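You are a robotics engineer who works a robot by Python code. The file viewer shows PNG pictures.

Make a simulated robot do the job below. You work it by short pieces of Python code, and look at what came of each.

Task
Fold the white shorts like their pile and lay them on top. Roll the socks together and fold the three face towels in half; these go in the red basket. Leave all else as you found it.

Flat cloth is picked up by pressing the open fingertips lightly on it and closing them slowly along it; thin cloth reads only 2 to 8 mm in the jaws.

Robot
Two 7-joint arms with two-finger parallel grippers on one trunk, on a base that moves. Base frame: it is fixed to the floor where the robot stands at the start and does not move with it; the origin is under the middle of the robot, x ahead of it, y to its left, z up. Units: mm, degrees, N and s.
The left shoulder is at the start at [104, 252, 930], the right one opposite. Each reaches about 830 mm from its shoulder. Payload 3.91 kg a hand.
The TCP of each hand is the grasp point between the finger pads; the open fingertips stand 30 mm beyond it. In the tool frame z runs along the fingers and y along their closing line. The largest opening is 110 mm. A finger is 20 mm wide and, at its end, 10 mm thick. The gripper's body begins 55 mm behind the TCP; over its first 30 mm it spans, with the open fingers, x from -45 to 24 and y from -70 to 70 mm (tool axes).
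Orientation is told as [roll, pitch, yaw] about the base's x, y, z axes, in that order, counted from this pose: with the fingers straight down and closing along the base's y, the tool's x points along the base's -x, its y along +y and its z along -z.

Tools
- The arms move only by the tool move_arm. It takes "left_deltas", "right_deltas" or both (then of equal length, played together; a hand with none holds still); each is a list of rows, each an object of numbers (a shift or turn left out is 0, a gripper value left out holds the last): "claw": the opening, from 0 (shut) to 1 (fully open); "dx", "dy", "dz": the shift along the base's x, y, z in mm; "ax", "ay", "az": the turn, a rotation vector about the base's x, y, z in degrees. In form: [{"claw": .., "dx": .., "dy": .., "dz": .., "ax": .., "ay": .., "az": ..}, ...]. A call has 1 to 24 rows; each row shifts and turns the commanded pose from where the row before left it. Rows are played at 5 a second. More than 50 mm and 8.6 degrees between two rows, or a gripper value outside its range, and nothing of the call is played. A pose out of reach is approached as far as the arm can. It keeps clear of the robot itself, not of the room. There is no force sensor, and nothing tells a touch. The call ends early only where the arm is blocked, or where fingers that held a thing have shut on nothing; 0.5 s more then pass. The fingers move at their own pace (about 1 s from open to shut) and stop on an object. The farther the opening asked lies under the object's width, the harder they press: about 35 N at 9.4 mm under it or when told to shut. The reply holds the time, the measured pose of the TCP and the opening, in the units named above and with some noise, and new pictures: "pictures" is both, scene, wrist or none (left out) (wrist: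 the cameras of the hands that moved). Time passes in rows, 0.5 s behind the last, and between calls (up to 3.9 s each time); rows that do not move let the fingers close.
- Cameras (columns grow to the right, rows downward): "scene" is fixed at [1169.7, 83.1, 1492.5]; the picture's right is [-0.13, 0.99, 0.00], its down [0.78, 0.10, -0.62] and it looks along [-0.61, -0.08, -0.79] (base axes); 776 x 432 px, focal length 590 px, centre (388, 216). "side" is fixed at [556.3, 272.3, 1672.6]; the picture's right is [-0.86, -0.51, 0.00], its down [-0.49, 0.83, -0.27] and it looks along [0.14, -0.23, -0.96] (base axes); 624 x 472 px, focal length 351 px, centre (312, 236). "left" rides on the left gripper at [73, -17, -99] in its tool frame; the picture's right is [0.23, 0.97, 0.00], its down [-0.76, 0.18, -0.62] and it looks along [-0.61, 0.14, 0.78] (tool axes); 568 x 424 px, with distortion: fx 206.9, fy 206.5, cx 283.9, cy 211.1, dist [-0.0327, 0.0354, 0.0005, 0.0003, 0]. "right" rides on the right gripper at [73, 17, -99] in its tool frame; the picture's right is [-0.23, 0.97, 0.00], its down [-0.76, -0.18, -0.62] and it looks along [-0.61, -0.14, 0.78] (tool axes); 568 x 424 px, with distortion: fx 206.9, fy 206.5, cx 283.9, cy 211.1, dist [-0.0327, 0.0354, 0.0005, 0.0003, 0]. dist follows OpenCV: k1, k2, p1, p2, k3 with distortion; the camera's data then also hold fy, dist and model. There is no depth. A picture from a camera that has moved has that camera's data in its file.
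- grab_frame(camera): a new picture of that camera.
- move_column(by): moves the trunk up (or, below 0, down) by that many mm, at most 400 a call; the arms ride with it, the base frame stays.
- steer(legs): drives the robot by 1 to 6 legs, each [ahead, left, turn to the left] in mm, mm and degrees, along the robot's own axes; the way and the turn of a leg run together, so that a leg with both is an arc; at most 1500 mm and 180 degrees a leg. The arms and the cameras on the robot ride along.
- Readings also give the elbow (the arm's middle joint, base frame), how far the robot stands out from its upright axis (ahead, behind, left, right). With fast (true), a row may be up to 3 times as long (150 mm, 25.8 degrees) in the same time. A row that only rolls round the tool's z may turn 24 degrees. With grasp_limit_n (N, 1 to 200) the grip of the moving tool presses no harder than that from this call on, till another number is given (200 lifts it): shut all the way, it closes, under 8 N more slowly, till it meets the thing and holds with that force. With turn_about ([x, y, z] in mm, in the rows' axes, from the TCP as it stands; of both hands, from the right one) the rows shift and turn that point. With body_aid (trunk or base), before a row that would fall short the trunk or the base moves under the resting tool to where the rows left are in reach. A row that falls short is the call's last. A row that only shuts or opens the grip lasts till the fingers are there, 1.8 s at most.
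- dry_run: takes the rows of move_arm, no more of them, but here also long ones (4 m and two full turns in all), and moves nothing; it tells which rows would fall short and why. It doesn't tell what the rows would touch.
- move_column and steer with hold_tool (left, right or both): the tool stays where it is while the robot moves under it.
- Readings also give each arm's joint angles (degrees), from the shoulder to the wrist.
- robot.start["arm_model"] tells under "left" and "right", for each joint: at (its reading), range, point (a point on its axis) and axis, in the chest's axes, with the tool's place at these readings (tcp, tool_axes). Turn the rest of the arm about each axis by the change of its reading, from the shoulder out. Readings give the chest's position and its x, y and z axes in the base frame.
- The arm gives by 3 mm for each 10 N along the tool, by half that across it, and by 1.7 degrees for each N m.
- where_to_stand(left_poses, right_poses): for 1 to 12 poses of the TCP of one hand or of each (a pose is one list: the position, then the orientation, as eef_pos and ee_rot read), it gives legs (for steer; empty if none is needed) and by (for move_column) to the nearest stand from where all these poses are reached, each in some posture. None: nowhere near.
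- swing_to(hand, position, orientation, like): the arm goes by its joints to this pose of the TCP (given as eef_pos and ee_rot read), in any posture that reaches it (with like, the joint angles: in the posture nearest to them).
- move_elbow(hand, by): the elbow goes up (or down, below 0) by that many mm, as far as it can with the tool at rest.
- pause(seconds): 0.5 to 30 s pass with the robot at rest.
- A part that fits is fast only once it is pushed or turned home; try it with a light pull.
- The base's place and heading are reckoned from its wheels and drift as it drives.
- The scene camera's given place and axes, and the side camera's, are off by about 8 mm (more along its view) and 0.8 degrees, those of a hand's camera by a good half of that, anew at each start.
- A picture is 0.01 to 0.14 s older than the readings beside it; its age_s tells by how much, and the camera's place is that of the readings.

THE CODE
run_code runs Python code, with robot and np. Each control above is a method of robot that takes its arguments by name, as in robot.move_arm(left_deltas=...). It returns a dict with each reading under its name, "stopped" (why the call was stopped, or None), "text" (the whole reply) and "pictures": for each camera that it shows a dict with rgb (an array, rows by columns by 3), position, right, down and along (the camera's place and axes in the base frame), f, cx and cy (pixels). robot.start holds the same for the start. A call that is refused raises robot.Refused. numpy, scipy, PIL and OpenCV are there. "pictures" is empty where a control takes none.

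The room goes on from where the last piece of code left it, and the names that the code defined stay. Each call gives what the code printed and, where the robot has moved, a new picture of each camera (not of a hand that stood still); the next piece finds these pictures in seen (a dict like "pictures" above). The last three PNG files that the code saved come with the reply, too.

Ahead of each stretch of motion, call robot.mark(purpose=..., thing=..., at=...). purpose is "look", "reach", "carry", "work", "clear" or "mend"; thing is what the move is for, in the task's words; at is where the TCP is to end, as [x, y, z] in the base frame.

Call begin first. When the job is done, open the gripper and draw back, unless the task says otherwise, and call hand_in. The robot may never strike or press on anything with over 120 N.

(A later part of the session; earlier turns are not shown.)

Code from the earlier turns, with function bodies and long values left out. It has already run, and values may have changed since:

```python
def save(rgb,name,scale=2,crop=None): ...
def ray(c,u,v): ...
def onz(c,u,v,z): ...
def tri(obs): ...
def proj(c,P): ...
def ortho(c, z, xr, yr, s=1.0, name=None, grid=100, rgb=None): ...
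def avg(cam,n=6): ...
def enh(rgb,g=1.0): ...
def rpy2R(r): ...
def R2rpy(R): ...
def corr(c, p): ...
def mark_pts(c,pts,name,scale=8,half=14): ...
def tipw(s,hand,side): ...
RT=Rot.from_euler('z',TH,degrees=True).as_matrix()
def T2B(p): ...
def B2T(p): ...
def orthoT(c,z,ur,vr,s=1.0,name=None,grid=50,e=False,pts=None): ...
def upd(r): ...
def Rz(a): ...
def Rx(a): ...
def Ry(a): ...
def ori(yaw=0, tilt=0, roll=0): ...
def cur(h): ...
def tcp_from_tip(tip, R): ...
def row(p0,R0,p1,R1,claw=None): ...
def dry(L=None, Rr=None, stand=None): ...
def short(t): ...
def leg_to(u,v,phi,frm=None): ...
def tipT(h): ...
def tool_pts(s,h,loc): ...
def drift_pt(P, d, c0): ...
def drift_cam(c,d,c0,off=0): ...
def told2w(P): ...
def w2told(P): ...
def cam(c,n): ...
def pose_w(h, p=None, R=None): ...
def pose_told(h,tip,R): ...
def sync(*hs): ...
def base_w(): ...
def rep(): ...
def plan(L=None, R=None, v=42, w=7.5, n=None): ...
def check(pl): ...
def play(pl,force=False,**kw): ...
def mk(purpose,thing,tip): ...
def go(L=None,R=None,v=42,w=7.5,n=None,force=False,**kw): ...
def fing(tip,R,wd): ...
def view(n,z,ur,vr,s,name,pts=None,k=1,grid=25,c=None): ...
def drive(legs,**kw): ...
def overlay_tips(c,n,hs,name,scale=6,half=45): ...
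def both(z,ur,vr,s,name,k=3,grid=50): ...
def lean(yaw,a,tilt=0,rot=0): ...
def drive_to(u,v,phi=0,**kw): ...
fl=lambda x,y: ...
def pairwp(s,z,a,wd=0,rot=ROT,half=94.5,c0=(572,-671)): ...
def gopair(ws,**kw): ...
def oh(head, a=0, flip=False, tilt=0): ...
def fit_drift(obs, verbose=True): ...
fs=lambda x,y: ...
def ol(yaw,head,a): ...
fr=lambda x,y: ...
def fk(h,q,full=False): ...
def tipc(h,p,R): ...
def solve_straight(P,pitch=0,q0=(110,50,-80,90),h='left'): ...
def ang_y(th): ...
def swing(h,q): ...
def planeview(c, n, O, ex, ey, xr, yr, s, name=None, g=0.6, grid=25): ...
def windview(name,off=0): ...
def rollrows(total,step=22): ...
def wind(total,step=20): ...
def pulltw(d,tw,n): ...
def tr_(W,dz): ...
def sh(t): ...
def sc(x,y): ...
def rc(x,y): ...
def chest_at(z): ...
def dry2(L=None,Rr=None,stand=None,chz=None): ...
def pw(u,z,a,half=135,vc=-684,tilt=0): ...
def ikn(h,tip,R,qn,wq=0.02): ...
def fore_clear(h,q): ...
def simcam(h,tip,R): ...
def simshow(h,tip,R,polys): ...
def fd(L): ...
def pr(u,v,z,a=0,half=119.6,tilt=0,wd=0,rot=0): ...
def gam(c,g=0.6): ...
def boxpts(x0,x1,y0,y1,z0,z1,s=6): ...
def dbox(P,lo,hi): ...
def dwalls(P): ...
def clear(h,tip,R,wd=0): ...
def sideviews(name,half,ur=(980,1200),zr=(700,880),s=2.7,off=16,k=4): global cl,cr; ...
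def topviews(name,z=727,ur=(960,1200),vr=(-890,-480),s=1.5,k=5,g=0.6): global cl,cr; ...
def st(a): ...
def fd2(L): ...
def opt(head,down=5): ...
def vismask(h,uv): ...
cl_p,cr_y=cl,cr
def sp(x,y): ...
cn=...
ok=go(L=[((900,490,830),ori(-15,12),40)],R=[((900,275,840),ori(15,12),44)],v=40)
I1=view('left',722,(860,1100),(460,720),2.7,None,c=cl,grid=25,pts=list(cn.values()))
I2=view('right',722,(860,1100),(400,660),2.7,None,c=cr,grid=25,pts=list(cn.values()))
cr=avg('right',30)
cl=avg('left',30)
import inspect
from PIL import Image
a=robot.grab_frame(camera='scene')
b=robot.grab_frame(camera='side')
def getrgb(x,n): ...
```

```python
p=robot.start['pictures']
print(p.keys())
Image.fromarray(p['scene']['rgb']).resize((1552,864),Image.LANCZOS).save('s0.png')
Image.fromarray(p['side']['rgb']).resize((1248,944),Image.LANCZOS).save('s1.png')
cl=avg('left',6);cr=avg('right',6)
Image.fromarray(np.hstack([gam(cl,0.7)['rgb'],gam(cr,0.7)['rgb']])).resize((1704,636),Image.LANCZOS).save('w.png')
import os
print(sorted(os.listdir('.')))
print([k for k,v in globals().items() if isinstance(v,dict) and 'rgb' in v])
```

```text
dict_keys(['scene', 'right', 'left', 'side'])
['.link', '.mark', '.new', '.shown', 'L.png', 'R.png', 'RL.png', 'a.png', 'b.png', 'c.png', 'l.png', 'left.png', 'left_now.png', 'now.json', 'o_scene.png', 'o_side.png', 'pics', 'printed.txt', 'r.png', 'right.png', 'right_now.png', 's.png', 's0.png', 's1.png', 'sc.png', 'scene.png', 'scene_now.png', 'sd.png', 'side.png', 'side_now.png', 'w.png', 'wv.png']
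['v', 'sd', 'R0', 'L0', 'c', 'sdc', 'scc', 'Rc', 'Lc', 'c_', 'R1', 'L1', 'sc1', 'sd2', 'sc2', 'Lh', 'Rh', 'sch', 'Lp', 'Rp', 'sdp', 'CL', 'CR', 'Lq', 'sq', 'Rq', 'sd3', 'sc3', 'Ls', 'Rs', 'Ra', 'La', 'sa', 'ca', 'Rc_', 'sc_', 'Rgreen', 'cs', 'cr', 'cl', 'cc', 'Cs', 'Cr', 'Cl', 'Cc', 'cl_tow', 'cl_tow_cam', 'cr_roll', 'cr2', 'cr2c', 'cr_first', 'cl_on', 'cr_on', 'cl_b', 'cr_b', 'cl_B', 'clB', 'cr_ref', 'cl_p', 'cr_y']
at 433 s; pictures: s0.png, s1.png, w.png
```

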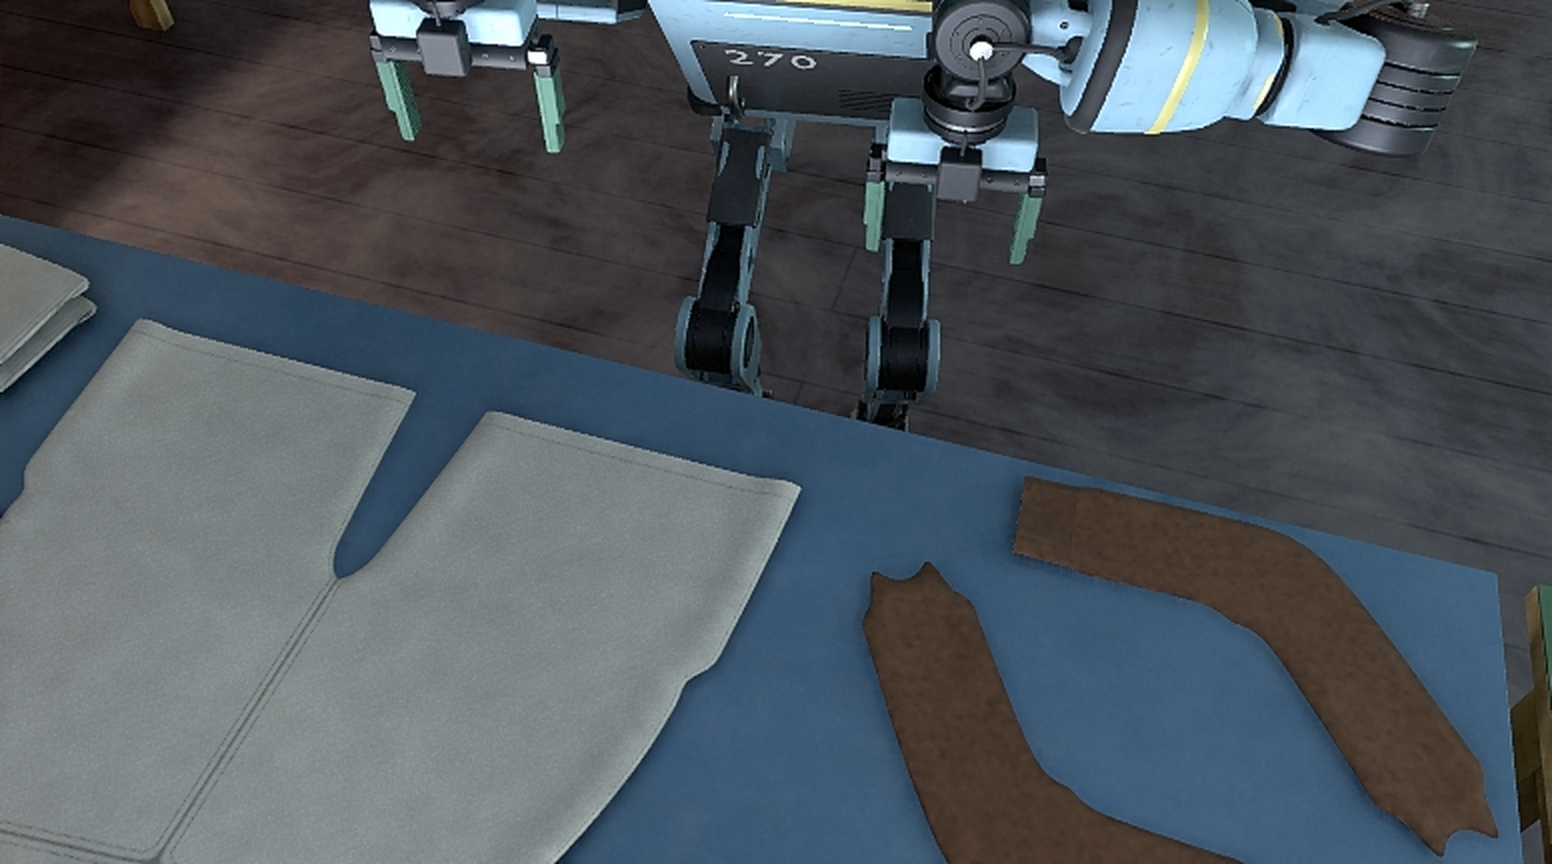

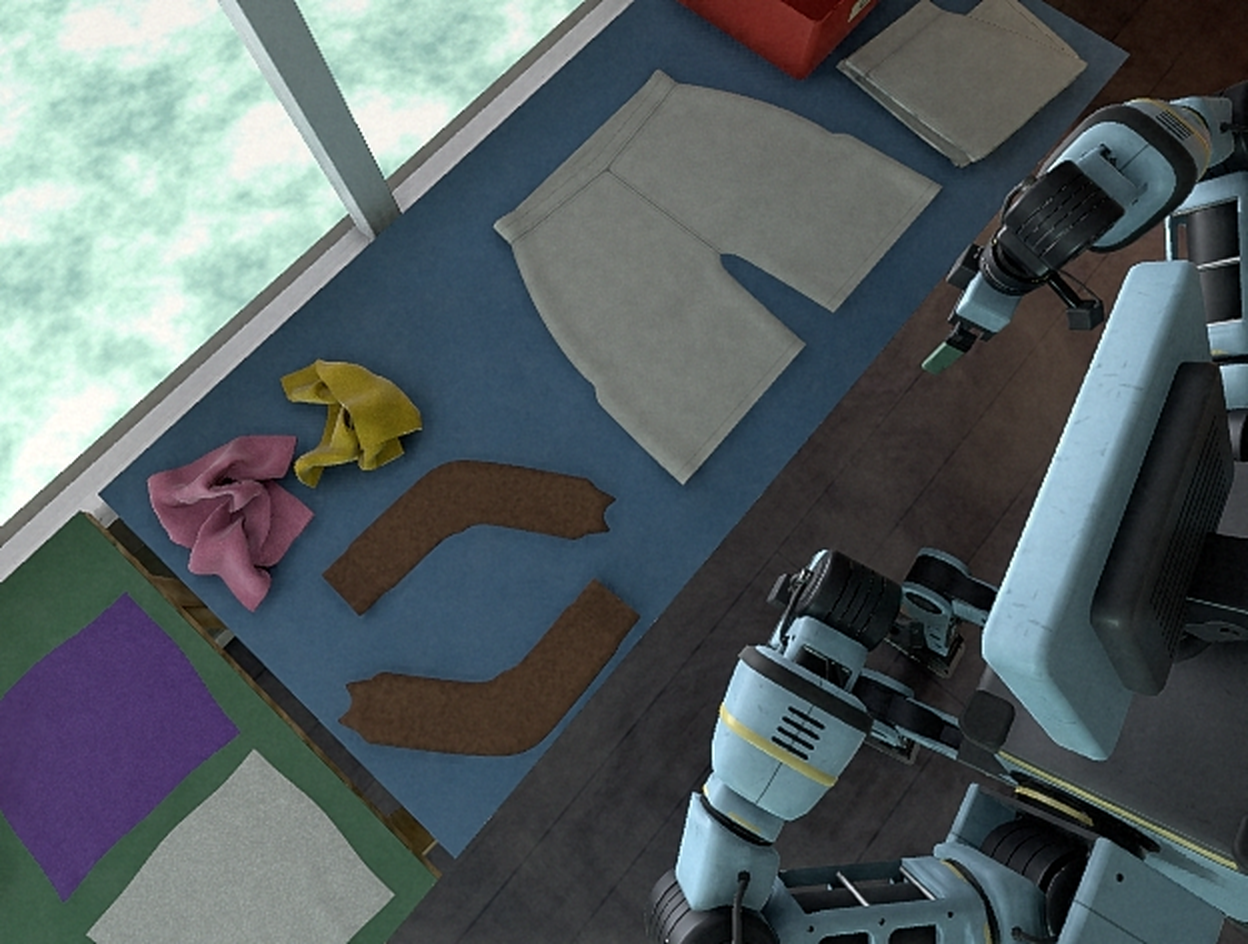

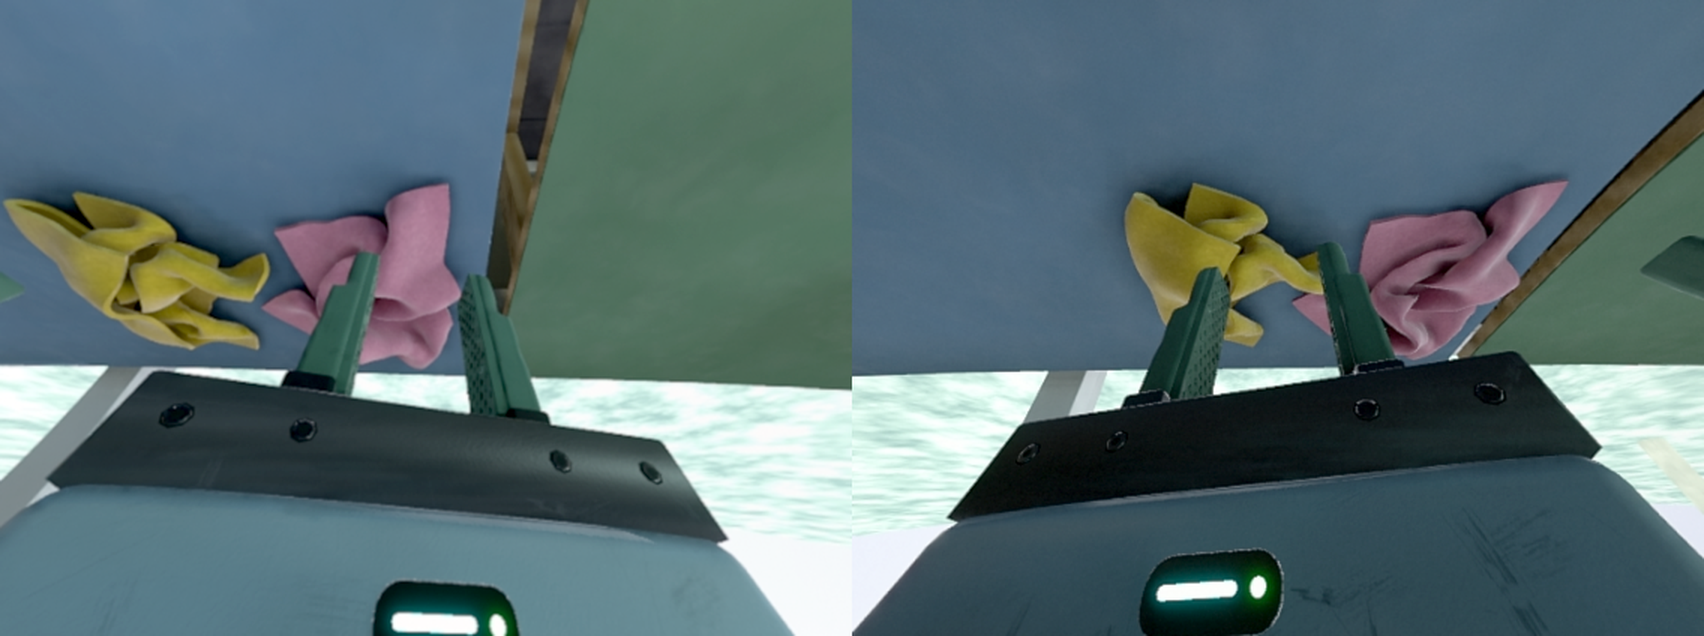

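```python
fs=sorted(os.listdir('pics'))
print(len(fs)); print(fs[:20]); print(fs[-60:])
for k in ['Rgreen','cl_tow','cr_first','cl_on','cr_on','cl_b','cr_b','cl_B','clB','cr_ref','cl_p','cr_y','R0','L0','R1','L1','Lh','Rh','Lp','Rp','Ls','Rs','Ra','La','Cl','Cr']:
    c=globals()[k]; print(k,np.round(B2T(np.array(c['position']))) if 'B2T' in globals() else np.round(c['position']),np.round(c['along'],2))
```

```text
3128
['000_left.json', '000_left.png', '000_right.json', '000_right.png', '000_scene.json', '000_scene.png', '000_side.json', '000_side.png', '001_left.json', '001_left.png', '001_right.json', '001_right.png', '001_scene.json', '001_scene.png', '001_side.json', '001_side.png', '002_side.json', '002_side.png', '003_side.json', '003_side.png']
['973_scene.json', '973_scene.png', '973_side.json', '973_side.png', '976_left.json', '976_left.png', '977_left.json', '977_left.png', '978_left.json', '978_left.png', '979_left.json', '979_left.png', '980_left.json', '980_left.png', '981_right.json', '981_right.png', '982_right.json', '982_right.png', '983_right.json', '983_right.png', '984_right.json', '984_right.png', '985_right.json', '985_right.png', '986_left.json', '986_left.png', '986_right.json', '986_right.png', '986_scene.json', '986_scene.png', '986_side.json', '986_side.png', '989_scene.json', '989_scene.png', '990_left.json', '990_left.png', '990_right.json', '990_right.png', '990_scene.json', '990_scene.png', '990_side.json', '990_side.png', '991_right.json', '991_right.png', '992_right.json', '992_right.png', '993_right.json', '993_right.png', '994_right.json', '994_right.png', '995_right.json', '995_right.png', '996_right.json', '996_right.png', '997_right.json', '997_right.png', '998_right.json', '998_right.png', '999_left.json', '999_left.png']
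Rgreen [ 922.  482. 1267.] [-0.29  0.32 -0.9 ]
cl_tow [ 660.  845. 1134.] [ 0.31 -0.66 -0.69]
cr_first [ 942. -874.  990.] [ 0.38  0.55 -0.74]
cl_on [ 550. 1517.  847.] [ 0.08 -0.62 -0.78]
cr_on [ 582. 1114.  853.] [ 0.21  0.59 -0.78]
cl_b [ 560. 1519.  880.] [ 0.08 -0.62 -0.78]
cr_b [ 593. 1115.  887.] [ 0.2   0.59 -0.78]
cl_B [ 880. -490. 1325.] [-0.37 -0.9  -0.24]
clB [ 837. -540. 1320.] [-0.46 -0.86 -0.23]
cr_ref [1025. -813. 1007.] [ 0.32  0.58 -0.75]
cl_p [872. 692. 919.] [ 0.38 -0.64 -0.67]
cr_y [906. 363. 931.] [ 0.47  0.57 -0.67]
R0 [ 376. -169. 1034.] [ 0.61 -0.14 -0.78]
L0 [312. 178. 953.] [ 0.6   0.14 -0.79]
R1 [ 624. -231. 1034.] [ 0.58 -0.25 -0.78]
L1 [623. 122. 952.] [ 0.61  0.04 -0.79]
Lh [ 752. -131. 1147.] [ 0.23 -0.66 -0.72]
Rh [ 752. -470. 1152.] [ 0.44  0.54 -0.72]
Lp [ 656. -499. 1147.] [ 0.22 -0.66 -0.72]
Rp [ 656. -838. 1152.] [ 0.44  0.54 -0.72]
Ls [ 639.  692. 1026.] [-0.02 -0.63 -0.78]
Rs [ 614.  352. 1032.] [ 0.29  0.55 -0.78]
Ra [663. 175. 917.] [ 0.01  0.67 -0.75]
La [ 636.  964. 1026.] [-0.01 -0.62 -0.78]
Cl [ 949. -485.  988.] [ 0.16 -0.65 -0.74]
Cr [ 942. -874.  990.] [ 0.38  0.55 -0.74]
at 433 s; pictures: none, as the robot has not moved
```

```python
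import json,glob,re
def load(fn):
    j=json.load(open(fn.replace('.png','.json')));j['rgb']=np.array(Image.open(fn).convert('RGB'));return j
print(open('pics/999_left.json').read()[:800])
items=[]
for fn in glob.glob('pics/*.json'):
    m=re.match(r'pics/(\d+)_(\w+)\.json',fn)
    if m.group(2) in('left','right'):
        j=json.load(open(fn)); items.append((int(m.group(1)),m.group(2),j))
items.sort(key=lambda x:(x[0],x[1]))
last={}
for i,n,j in items:
    p=B2T(np.array(j['position'])); a=RT.T@np.array(j['along'])
    if n in last and np.linalg.norm(p-last[n])<15: continue
    last[n]=p
    if p[1]>650 or p[2]>1200: print(i,n,np.round(p),np.round(a,2))
```

```text
{"position": [829.7, 1392.1, 1034.7], "right": [0.9881, 0.1279, 0.0854], "down": [0.0449, -0.771, 0.6352], "along": [0.1471, -0.6238, -0.7676], "f": 206.9, "cx": 283.9, "cy": 211.1, "fy": 206.5, "dist": [-0.0327, 0.0354, 0.0005, 0.0003, 0], "model": "radial", "age_s": 0.022}
351 left [ 639.  692. 1026.] [ 0.09 -0.62 -0.78]
362 right [647. 696. 855.] [ 0.27 -0.56 -0.78]
364 left [ 636.  964. 1026.] [ 0.1  -0.61 -0.78]
371 right [ 879.  417. 1242.] [ 0.02  0.74 -0.68]
391 right [ 922.  482. 1267.] [-0.35  0.26 -0.9 ]
464 right [ 734.  340. 1214.] [ 0.02  0.62 -0.78]
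470 right [ 758.  205. 1248.] [ 0.02  0.63 -0.78]
699 left [ 660.  845. 1134.] [ 0.42 -0.59 -0.69]
762 left [ 712.  742. 1058.] [ 0.4  -0.61 -0.69]
780 left [ 592. 1204. 1058.] [ 0.42 -0.59 -0.69]
780 right [ 702.  675. 1128.] [-0.42  0.59 -0.69]
799 right [599. 710. 922.] [ 0.1   0.62 -0.78]
805 left [ 572. 1096.  917.] [ 0.18 -0.59 -0.78]
814 left [ 572. 1097.  848.] [ 0.18 -0.59 -0.78]
814 right [601. 707. 854.] [ 0.1   0.62 -0.78]
830 left [ 616. 1087. 1101.] [ 0.39 -0.59 -0.7 ]
830 right [ 628.  697. 1105.] [ 0.36  0.62 -0.7 ]
990 left [ 563. 1519. 1035.] [ 0.26 -0.59 -0.77]
990 right [ 592. 1055. 1040.] [ 0.16  0.62 -0.77]
1009 right [ 592. 1115.  854.] [ 0.1   0.61 -0.78]
1014 left [ 560. 1517.  847.] [ 0.19 -0.59 -0.78]
1104 right [ 596. 1209. 1210.] [ 0.06  0.94 -0.35]
1116 left [ 444. 1597. 1006.] [ 0.19 -0.6  -0.78]
1149 right [ 665. 1240. 1241.] [ 0.06  0.96 -0.28]
1188 right [ 593. 1115.  887.] [ 0.09  0.62 -0.78]
1196 left [ 560. 1519.  880.] [ 0.19 -0.6  -0.78]
1209 right [ 592. 1115.  854.] [ 0.1   0.61 -0.78]
1217 left [ 560. 1516.  847.] [ 0.18 -0.59 -0.79]
1235 right [ 754.  718. 1040.] [ 0.13  0.63 -0.77]
1245 left [ 713. 1111. 1035.] [ 0.26 -0.58 -0.77]
1258 right [846. 738. 853.] [ 0.12  0.61 -0.78]
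1263 left [ 833. 1122.  850.] [ 0.16 -0.6  -0.78]
1284 left [ 624. 1098. 1100.] [ 0.42 -0.57 -0.7 ]
1284 right [ 654.  714. 1105.] [ 0.32  0.64 -0.7 ]
1362 left [ 880. -490. 1325.] [-0.2  -0.95 -0.24]
1418 left [ 709.  695. 1040.] [ 0.37 -0.57 -0.73]
1463 left [872. 692. 919.] [ 0.48 -0.56 -0.67]
1518 left [731. 695. 941.] [ 0.77  0.01 -0.64]
at 433 s; pictures: none, as the robot has not moved
```

```python
def sheet(names,file,g=0.7,s=1.5,cols=2):
    ims=[np.array(Image.fromarray(gam(load('pics/%s.png'%n),g)['rgb']).resize((int(568*s),int(424*s)),Image.LANCZOS)) for n in names]
    while len(ims)%cols: ims.append(np.zeros_like(ims[0]))
    Image.fromarray(np.vstack([np.hstack(ims[i:i+cols]) for i in range(0,len(ims),cols)])).save(file)
sheet(['780_left','780_right','990_left','990_right'],'a.png')
sheet(['1104_right','1116_left','1149_right','1009_right'],'b.png')
sheet(['1014_left','1188_right','1209_right','1217_left'],'c.png')
```

```text
at 433 s; pictures: a.png, b.png, c.png
```

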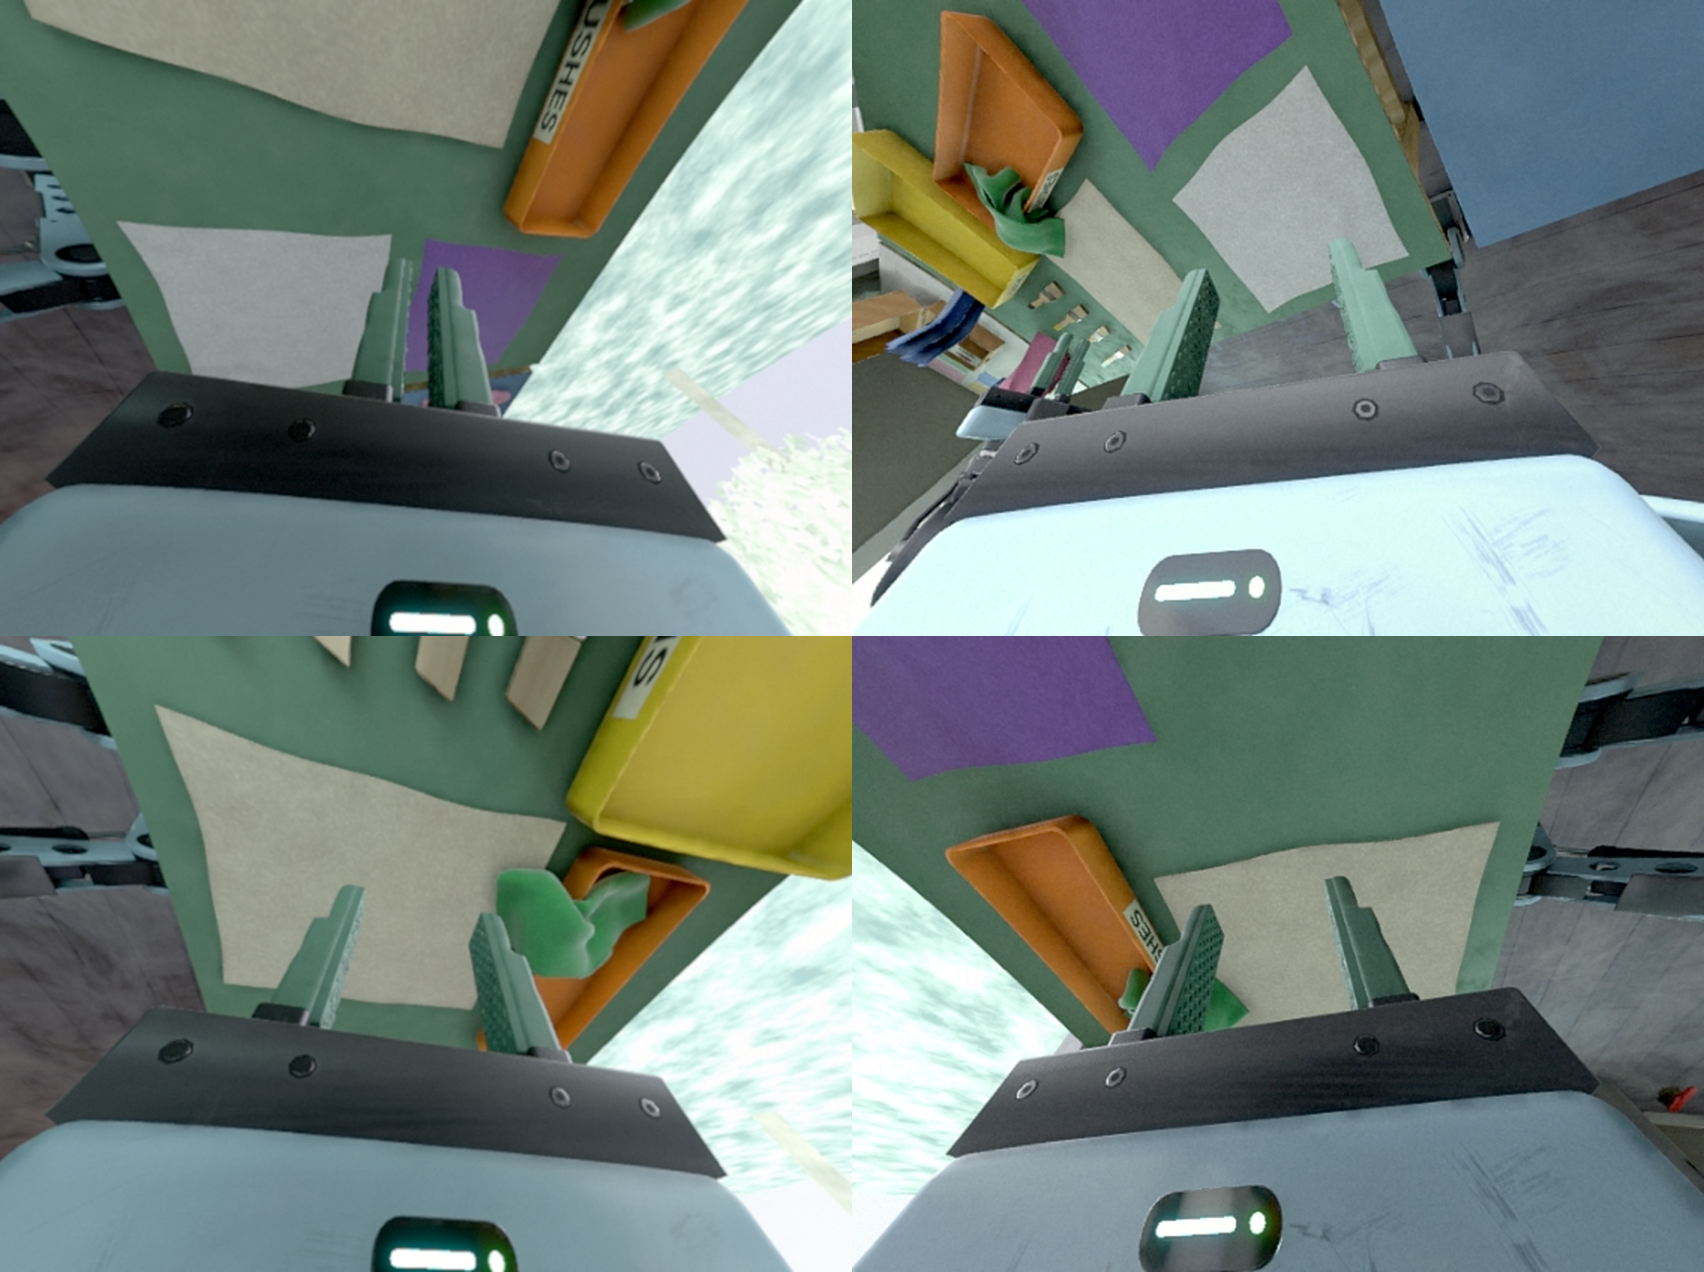

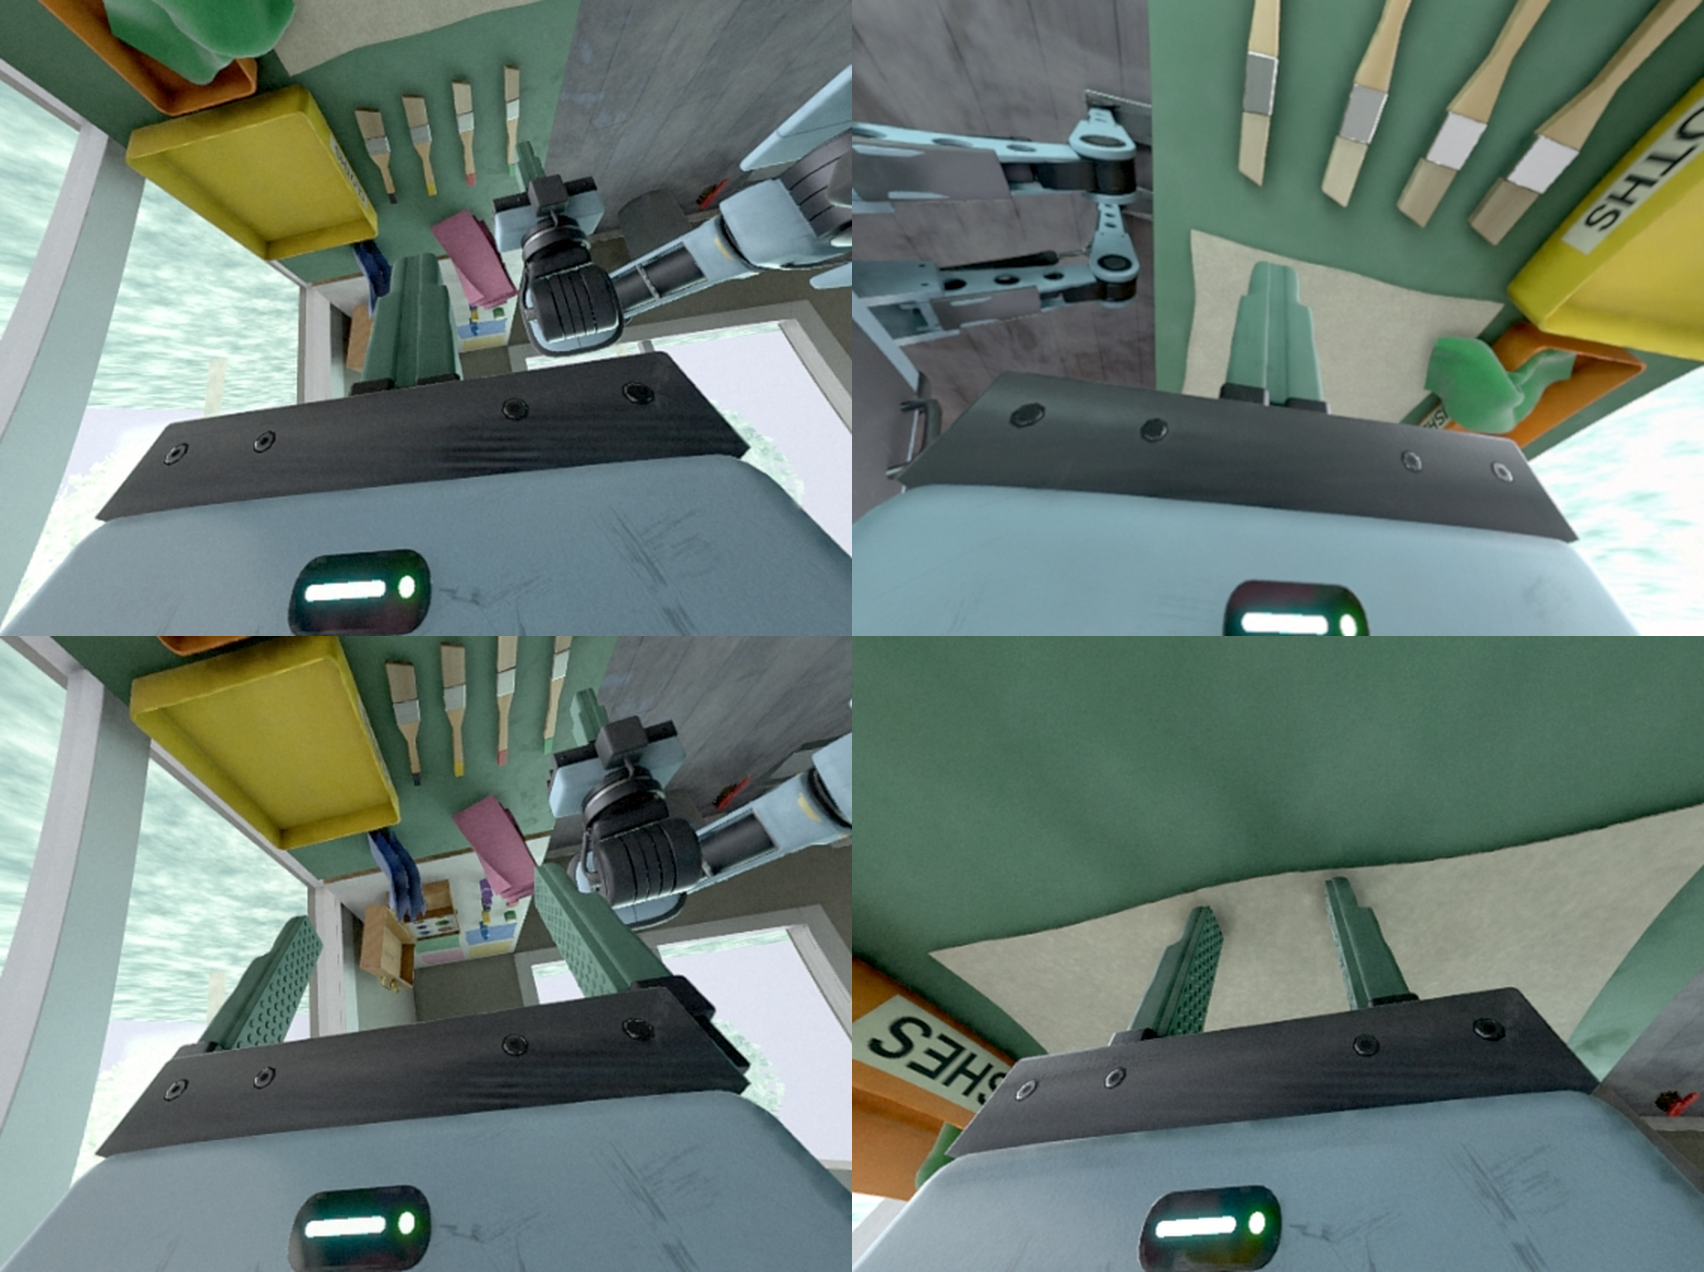

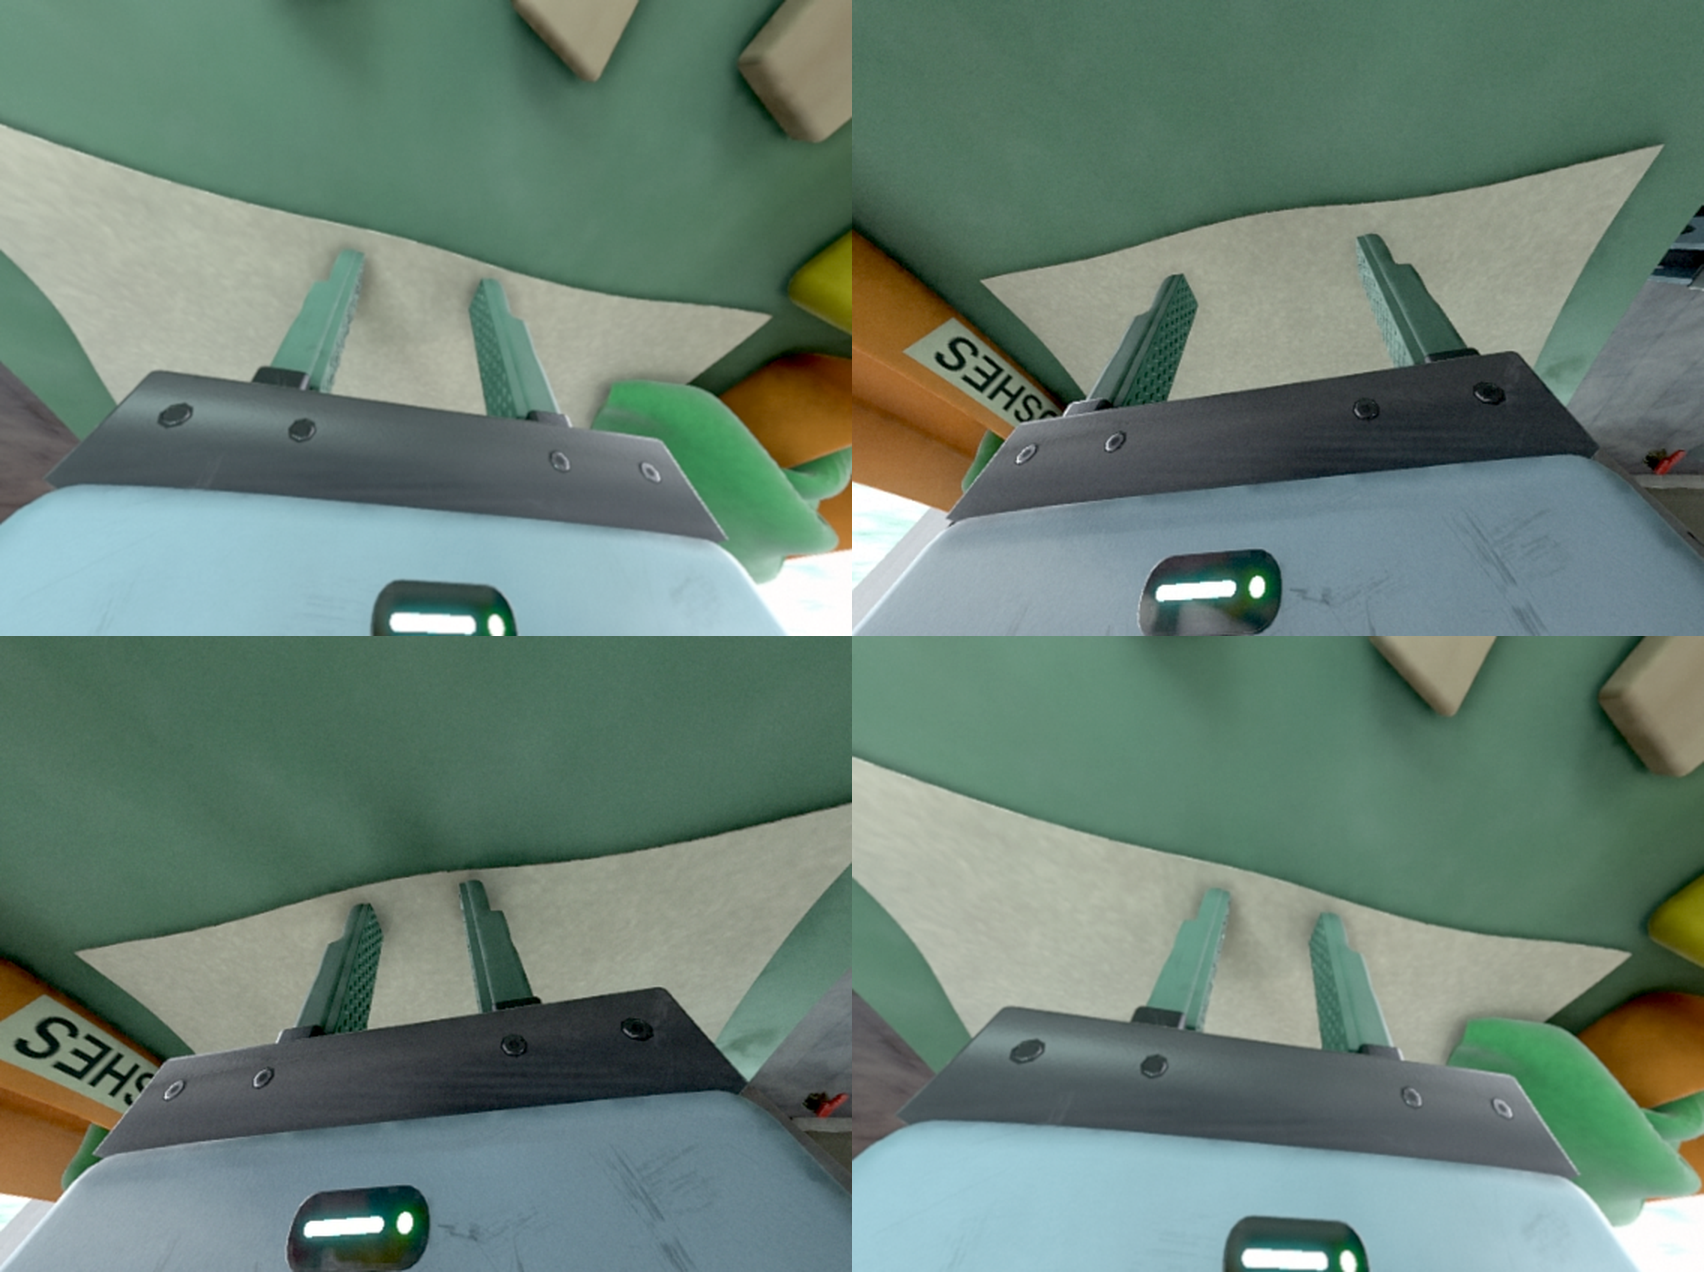

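```python
def group(i0,n):
    # average of all stored frames of camera n from the same place as picture i0
    j0=[j for i,m,j in items if i==i0 and m==n][0]
    ids=[i for i,m,j in items if m==n and abs(i-i0)<60 and np.linalg.norm(np.array(j['position'])-j0['position'])<1.0 and np.linalg.norm(np.array(j['along'])-j0['along'])<0.004]
    c=dict(j0);c['rgb']=np.mean([np.array(Image.open('pics/%03d_%s.png'%(i,n)).convert('RGB')).astype(float) for i in ids],0).round().astype(np.uint8);c['n']=len(ids)
    return c
def crop(c,box,s,g=0.8):
    x0,y0,x1,y1=box
    return np.array(Image.fromarray(gam(c,g)['rgb'][y0:y1,x0:x1]).resize((int((x1-x0)*s),int((y1-y0)*s)),Image.BICUBIC))
g1=group(780,'right');g2=group(990,'left');g3=group(1014,'left');g4=group(1104,'right');g5=group(1116,'left');g6=group(990,'right');g7=group(780,'left');g8=group(1196,'left')
print([g['n'] for g in(g1,g2,g3,g4,g5,g6,g7,g8)])
Image.fromarray(np.vstack([np.hstack([crop(g1,(55,85,175,185),7),crop(g2,(320,135,440,235),7)]),np.hstack([crop(g4,(65,0,205,100),6)[:600],crop(g5,(370,200,510,300),6)])])).save('a.png')
Image.fromarray(np.hstack([crop(g3,(380,230,568,410),4.5),crop(g8,(380,200,568,380),4.5)])).save('b.png')
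Image.fromarray(np.hstack([crop(cl_p,(100,60,330,280),3.6),crop(cr_y,(160,60,390,280),3.6)])).save('c.png')
```

```text
[9, 9, 6, 30, 15, 9, 9, 9]
at 433 s; pictures: a.png, b.png, c.png
```

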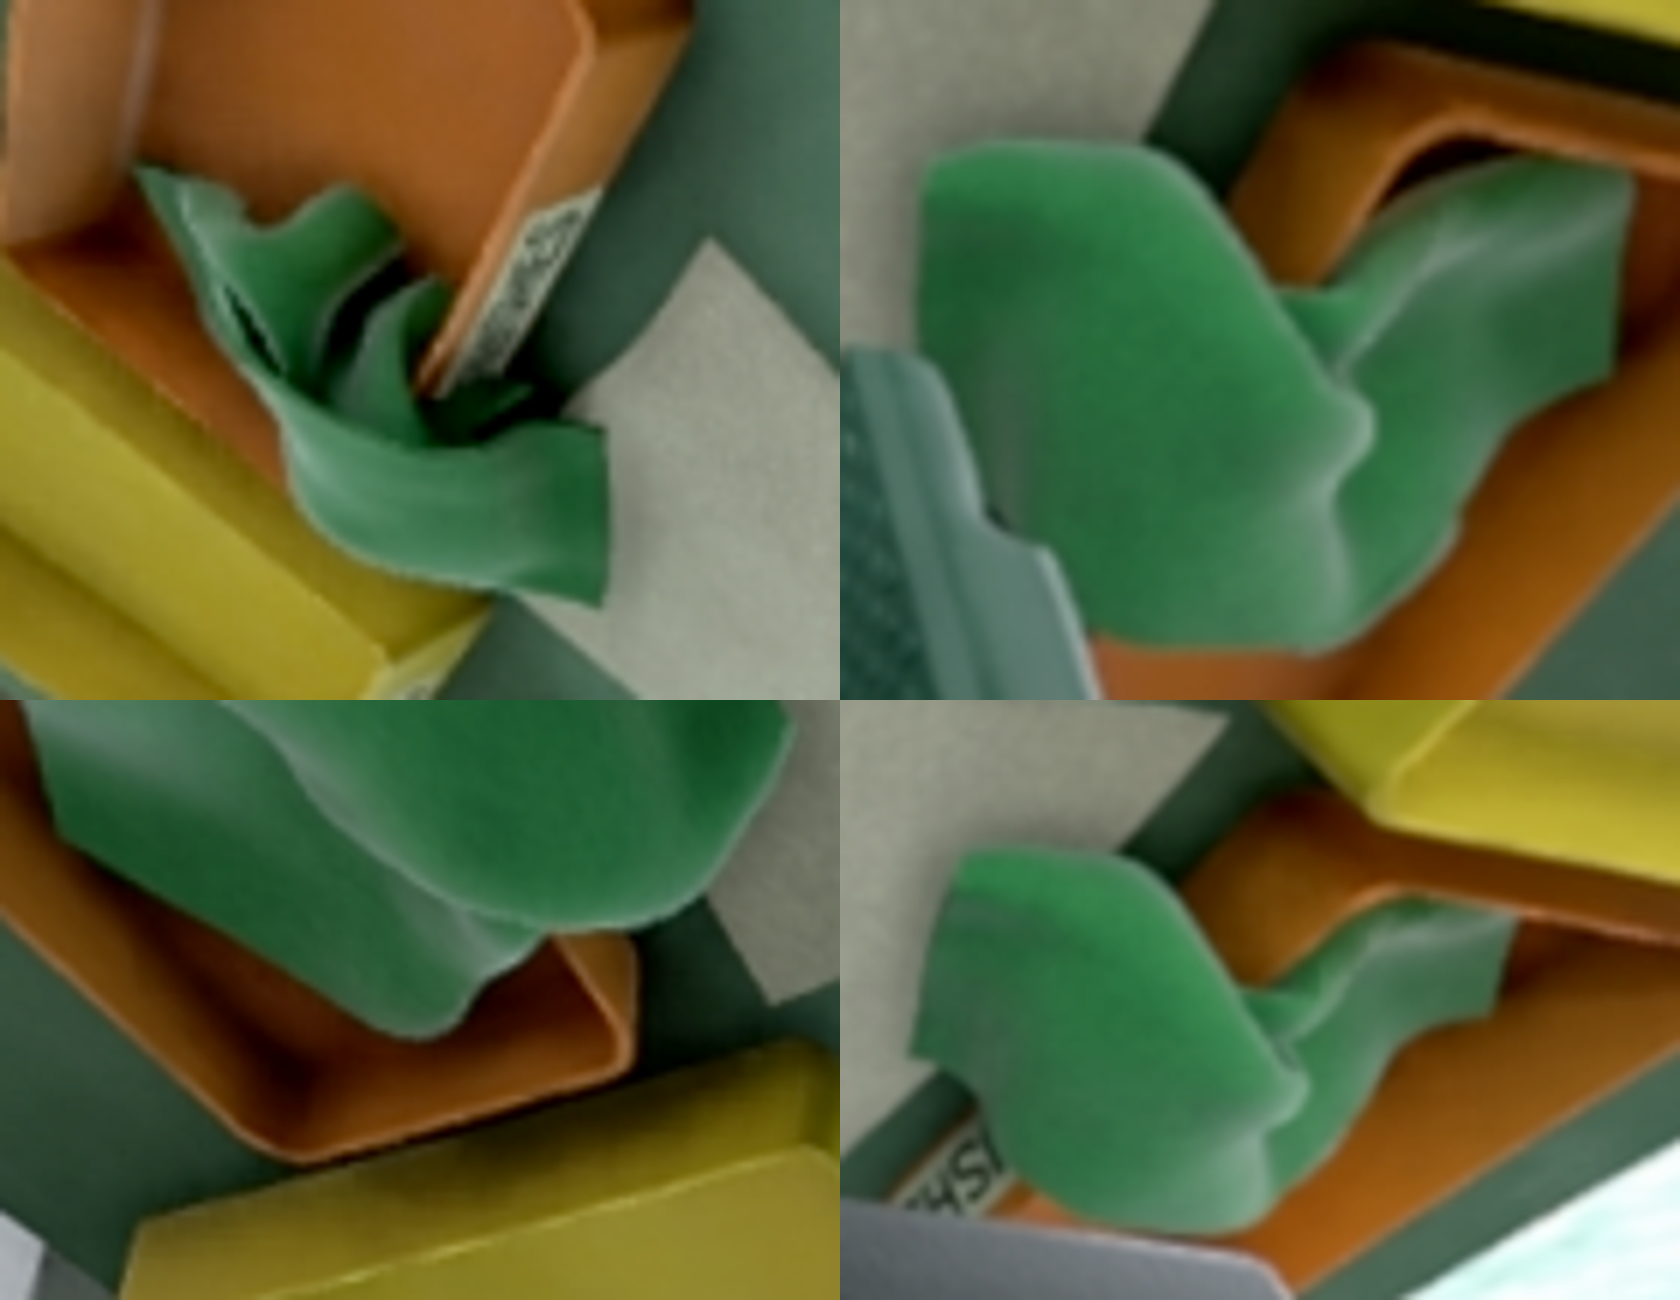

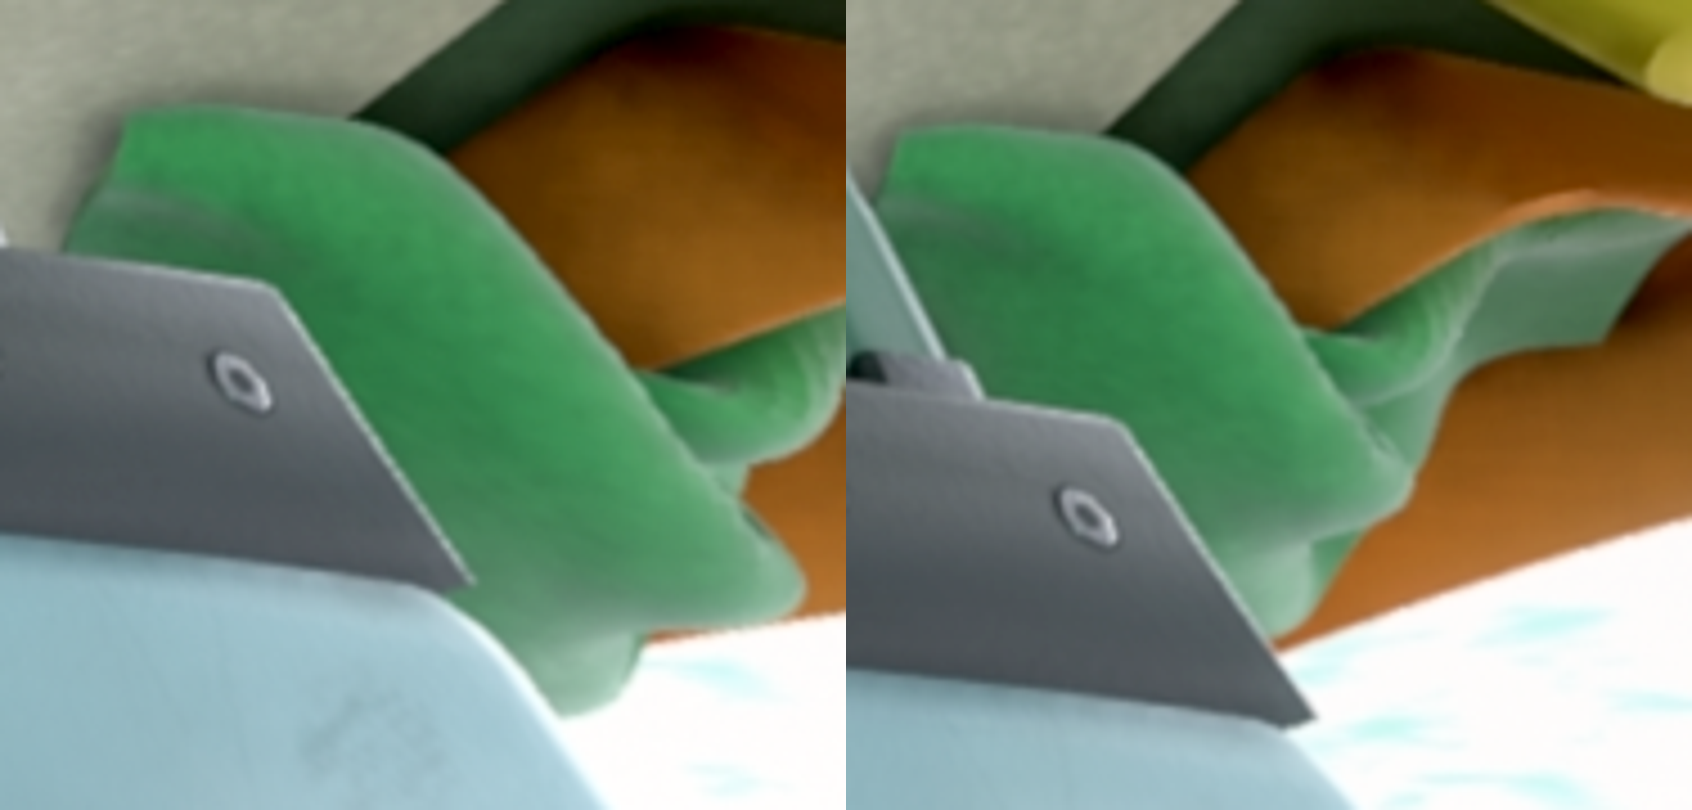

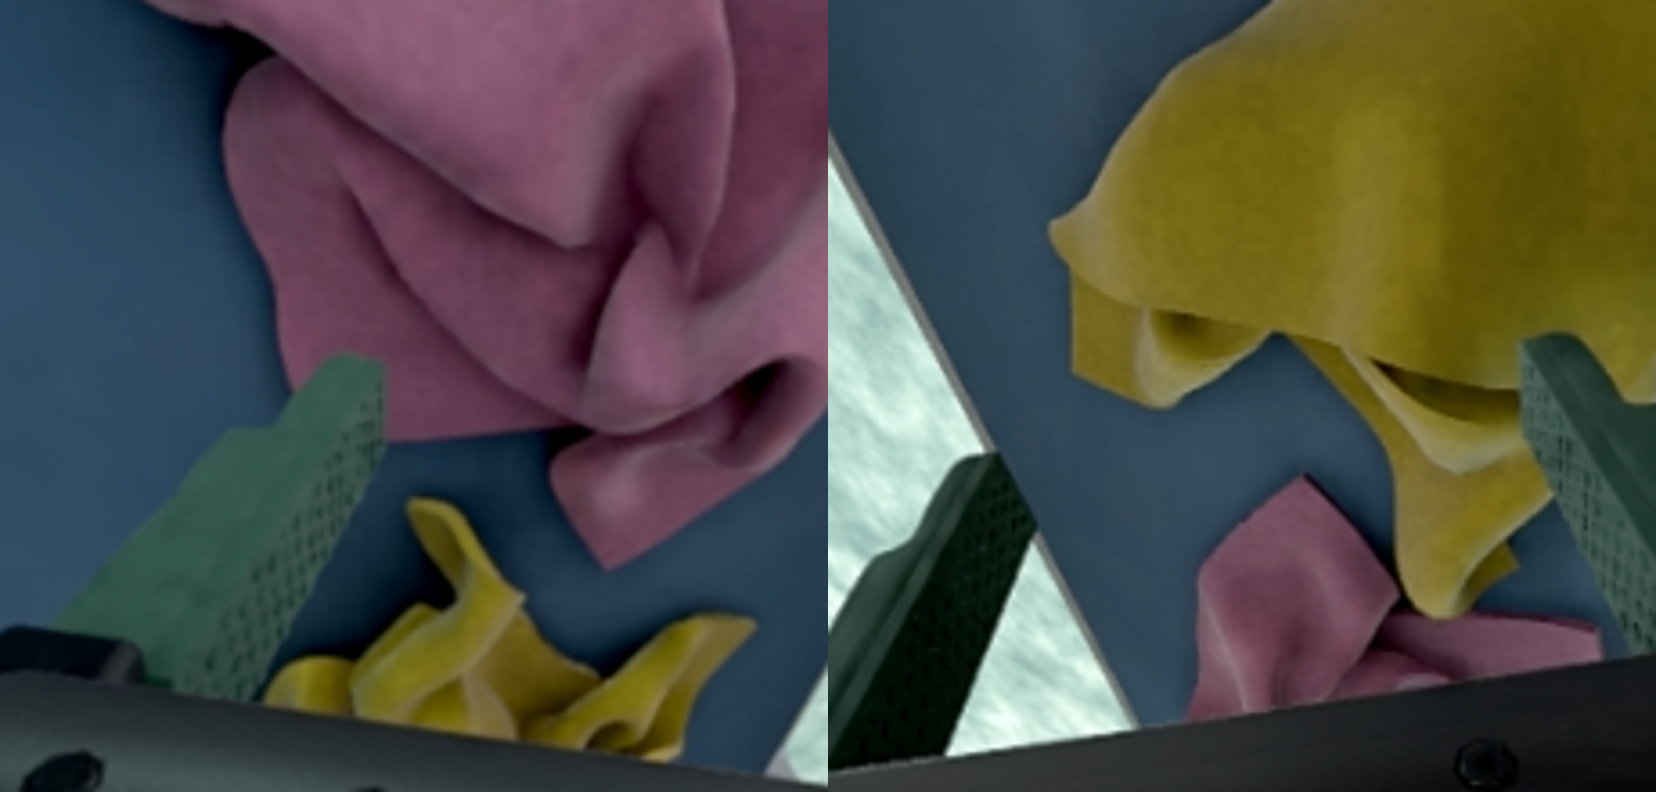

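```python
last={}
for i,n,j in items:
    if i<1250: continue
    p=B2T(np.array(j['position'])); a=RT.T@np.array(j['along'])
    if n in last and np.linalg.norm(p-last[n])<10: continue
    last[n]=p
    print(i,n,np.round(p),np.round(a,2))
sheet(['1263_left','1258_right','1284_left','1284_right'],'a.png')
```

```text
1250 left [ 713. 1111. 1035.] [ 0.26 -0.58 -0.77]
1255 right [ 754.  718. 1040.] [ 0.13  0.63 -0.77]
1258 right [846. 738. 853.] [ 0.12  0.61 -0.78]
1263 left [ 833. 1122.  850.] [ 0.16 -0.6  -0.78]
1284 left [ 624. 1098. 1100.] [ 0.42 -0.57 -0.7 ]
1284 right [ 654.  714. 1105.] [ 0.32  0.64 -0.7 ]
1286 right [ 872. -790. 1105.] [ 0.31  0.64 -0.7 ]
1294 left [ 832. -408. 1100.] [ 0.43 -0.56 -0.7 ]
1305 right [1054. -798. 1040.] [ 0.64  0.61 -0.48]
1313 left [1018. -439. 1035.] [ 0.75 -0.46 -0.48]
1326 left [1020. -447.  857.] [ 0.59 -0.42 -0.69]
1331 right [1055. -789.  863.] [ 0.49  0.53 -0.69]
1339 left [ 986. -430. 1002.] [ 0.34 -0.58 -0.75]
1344 right [1026. -813. 1007.] [ 0.21  0.63 -0.75]
1362 left [ 880. -490. 1325.] [-0.2  -0.95 -0.24]
1406 right [ 756.  255. 1045.] [ 0.24  0.64 -0.73]
1418 left [ 709.  695. 1040.] [ 0.37 -0.57 -0.73]
1433 right [906. 363. 931.] [ 0.36  0.65 -0.67]
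1463 left [872. 692. 919.] [ 0.48 -0.56 -0.67]
1508 right [752. 458. 955.] [ 0.76  0.13 -0.64]
1518 left [731. 695. 941.] [ 0.77  0.01 -0.64]
at 433 s; pictures: a.png
```

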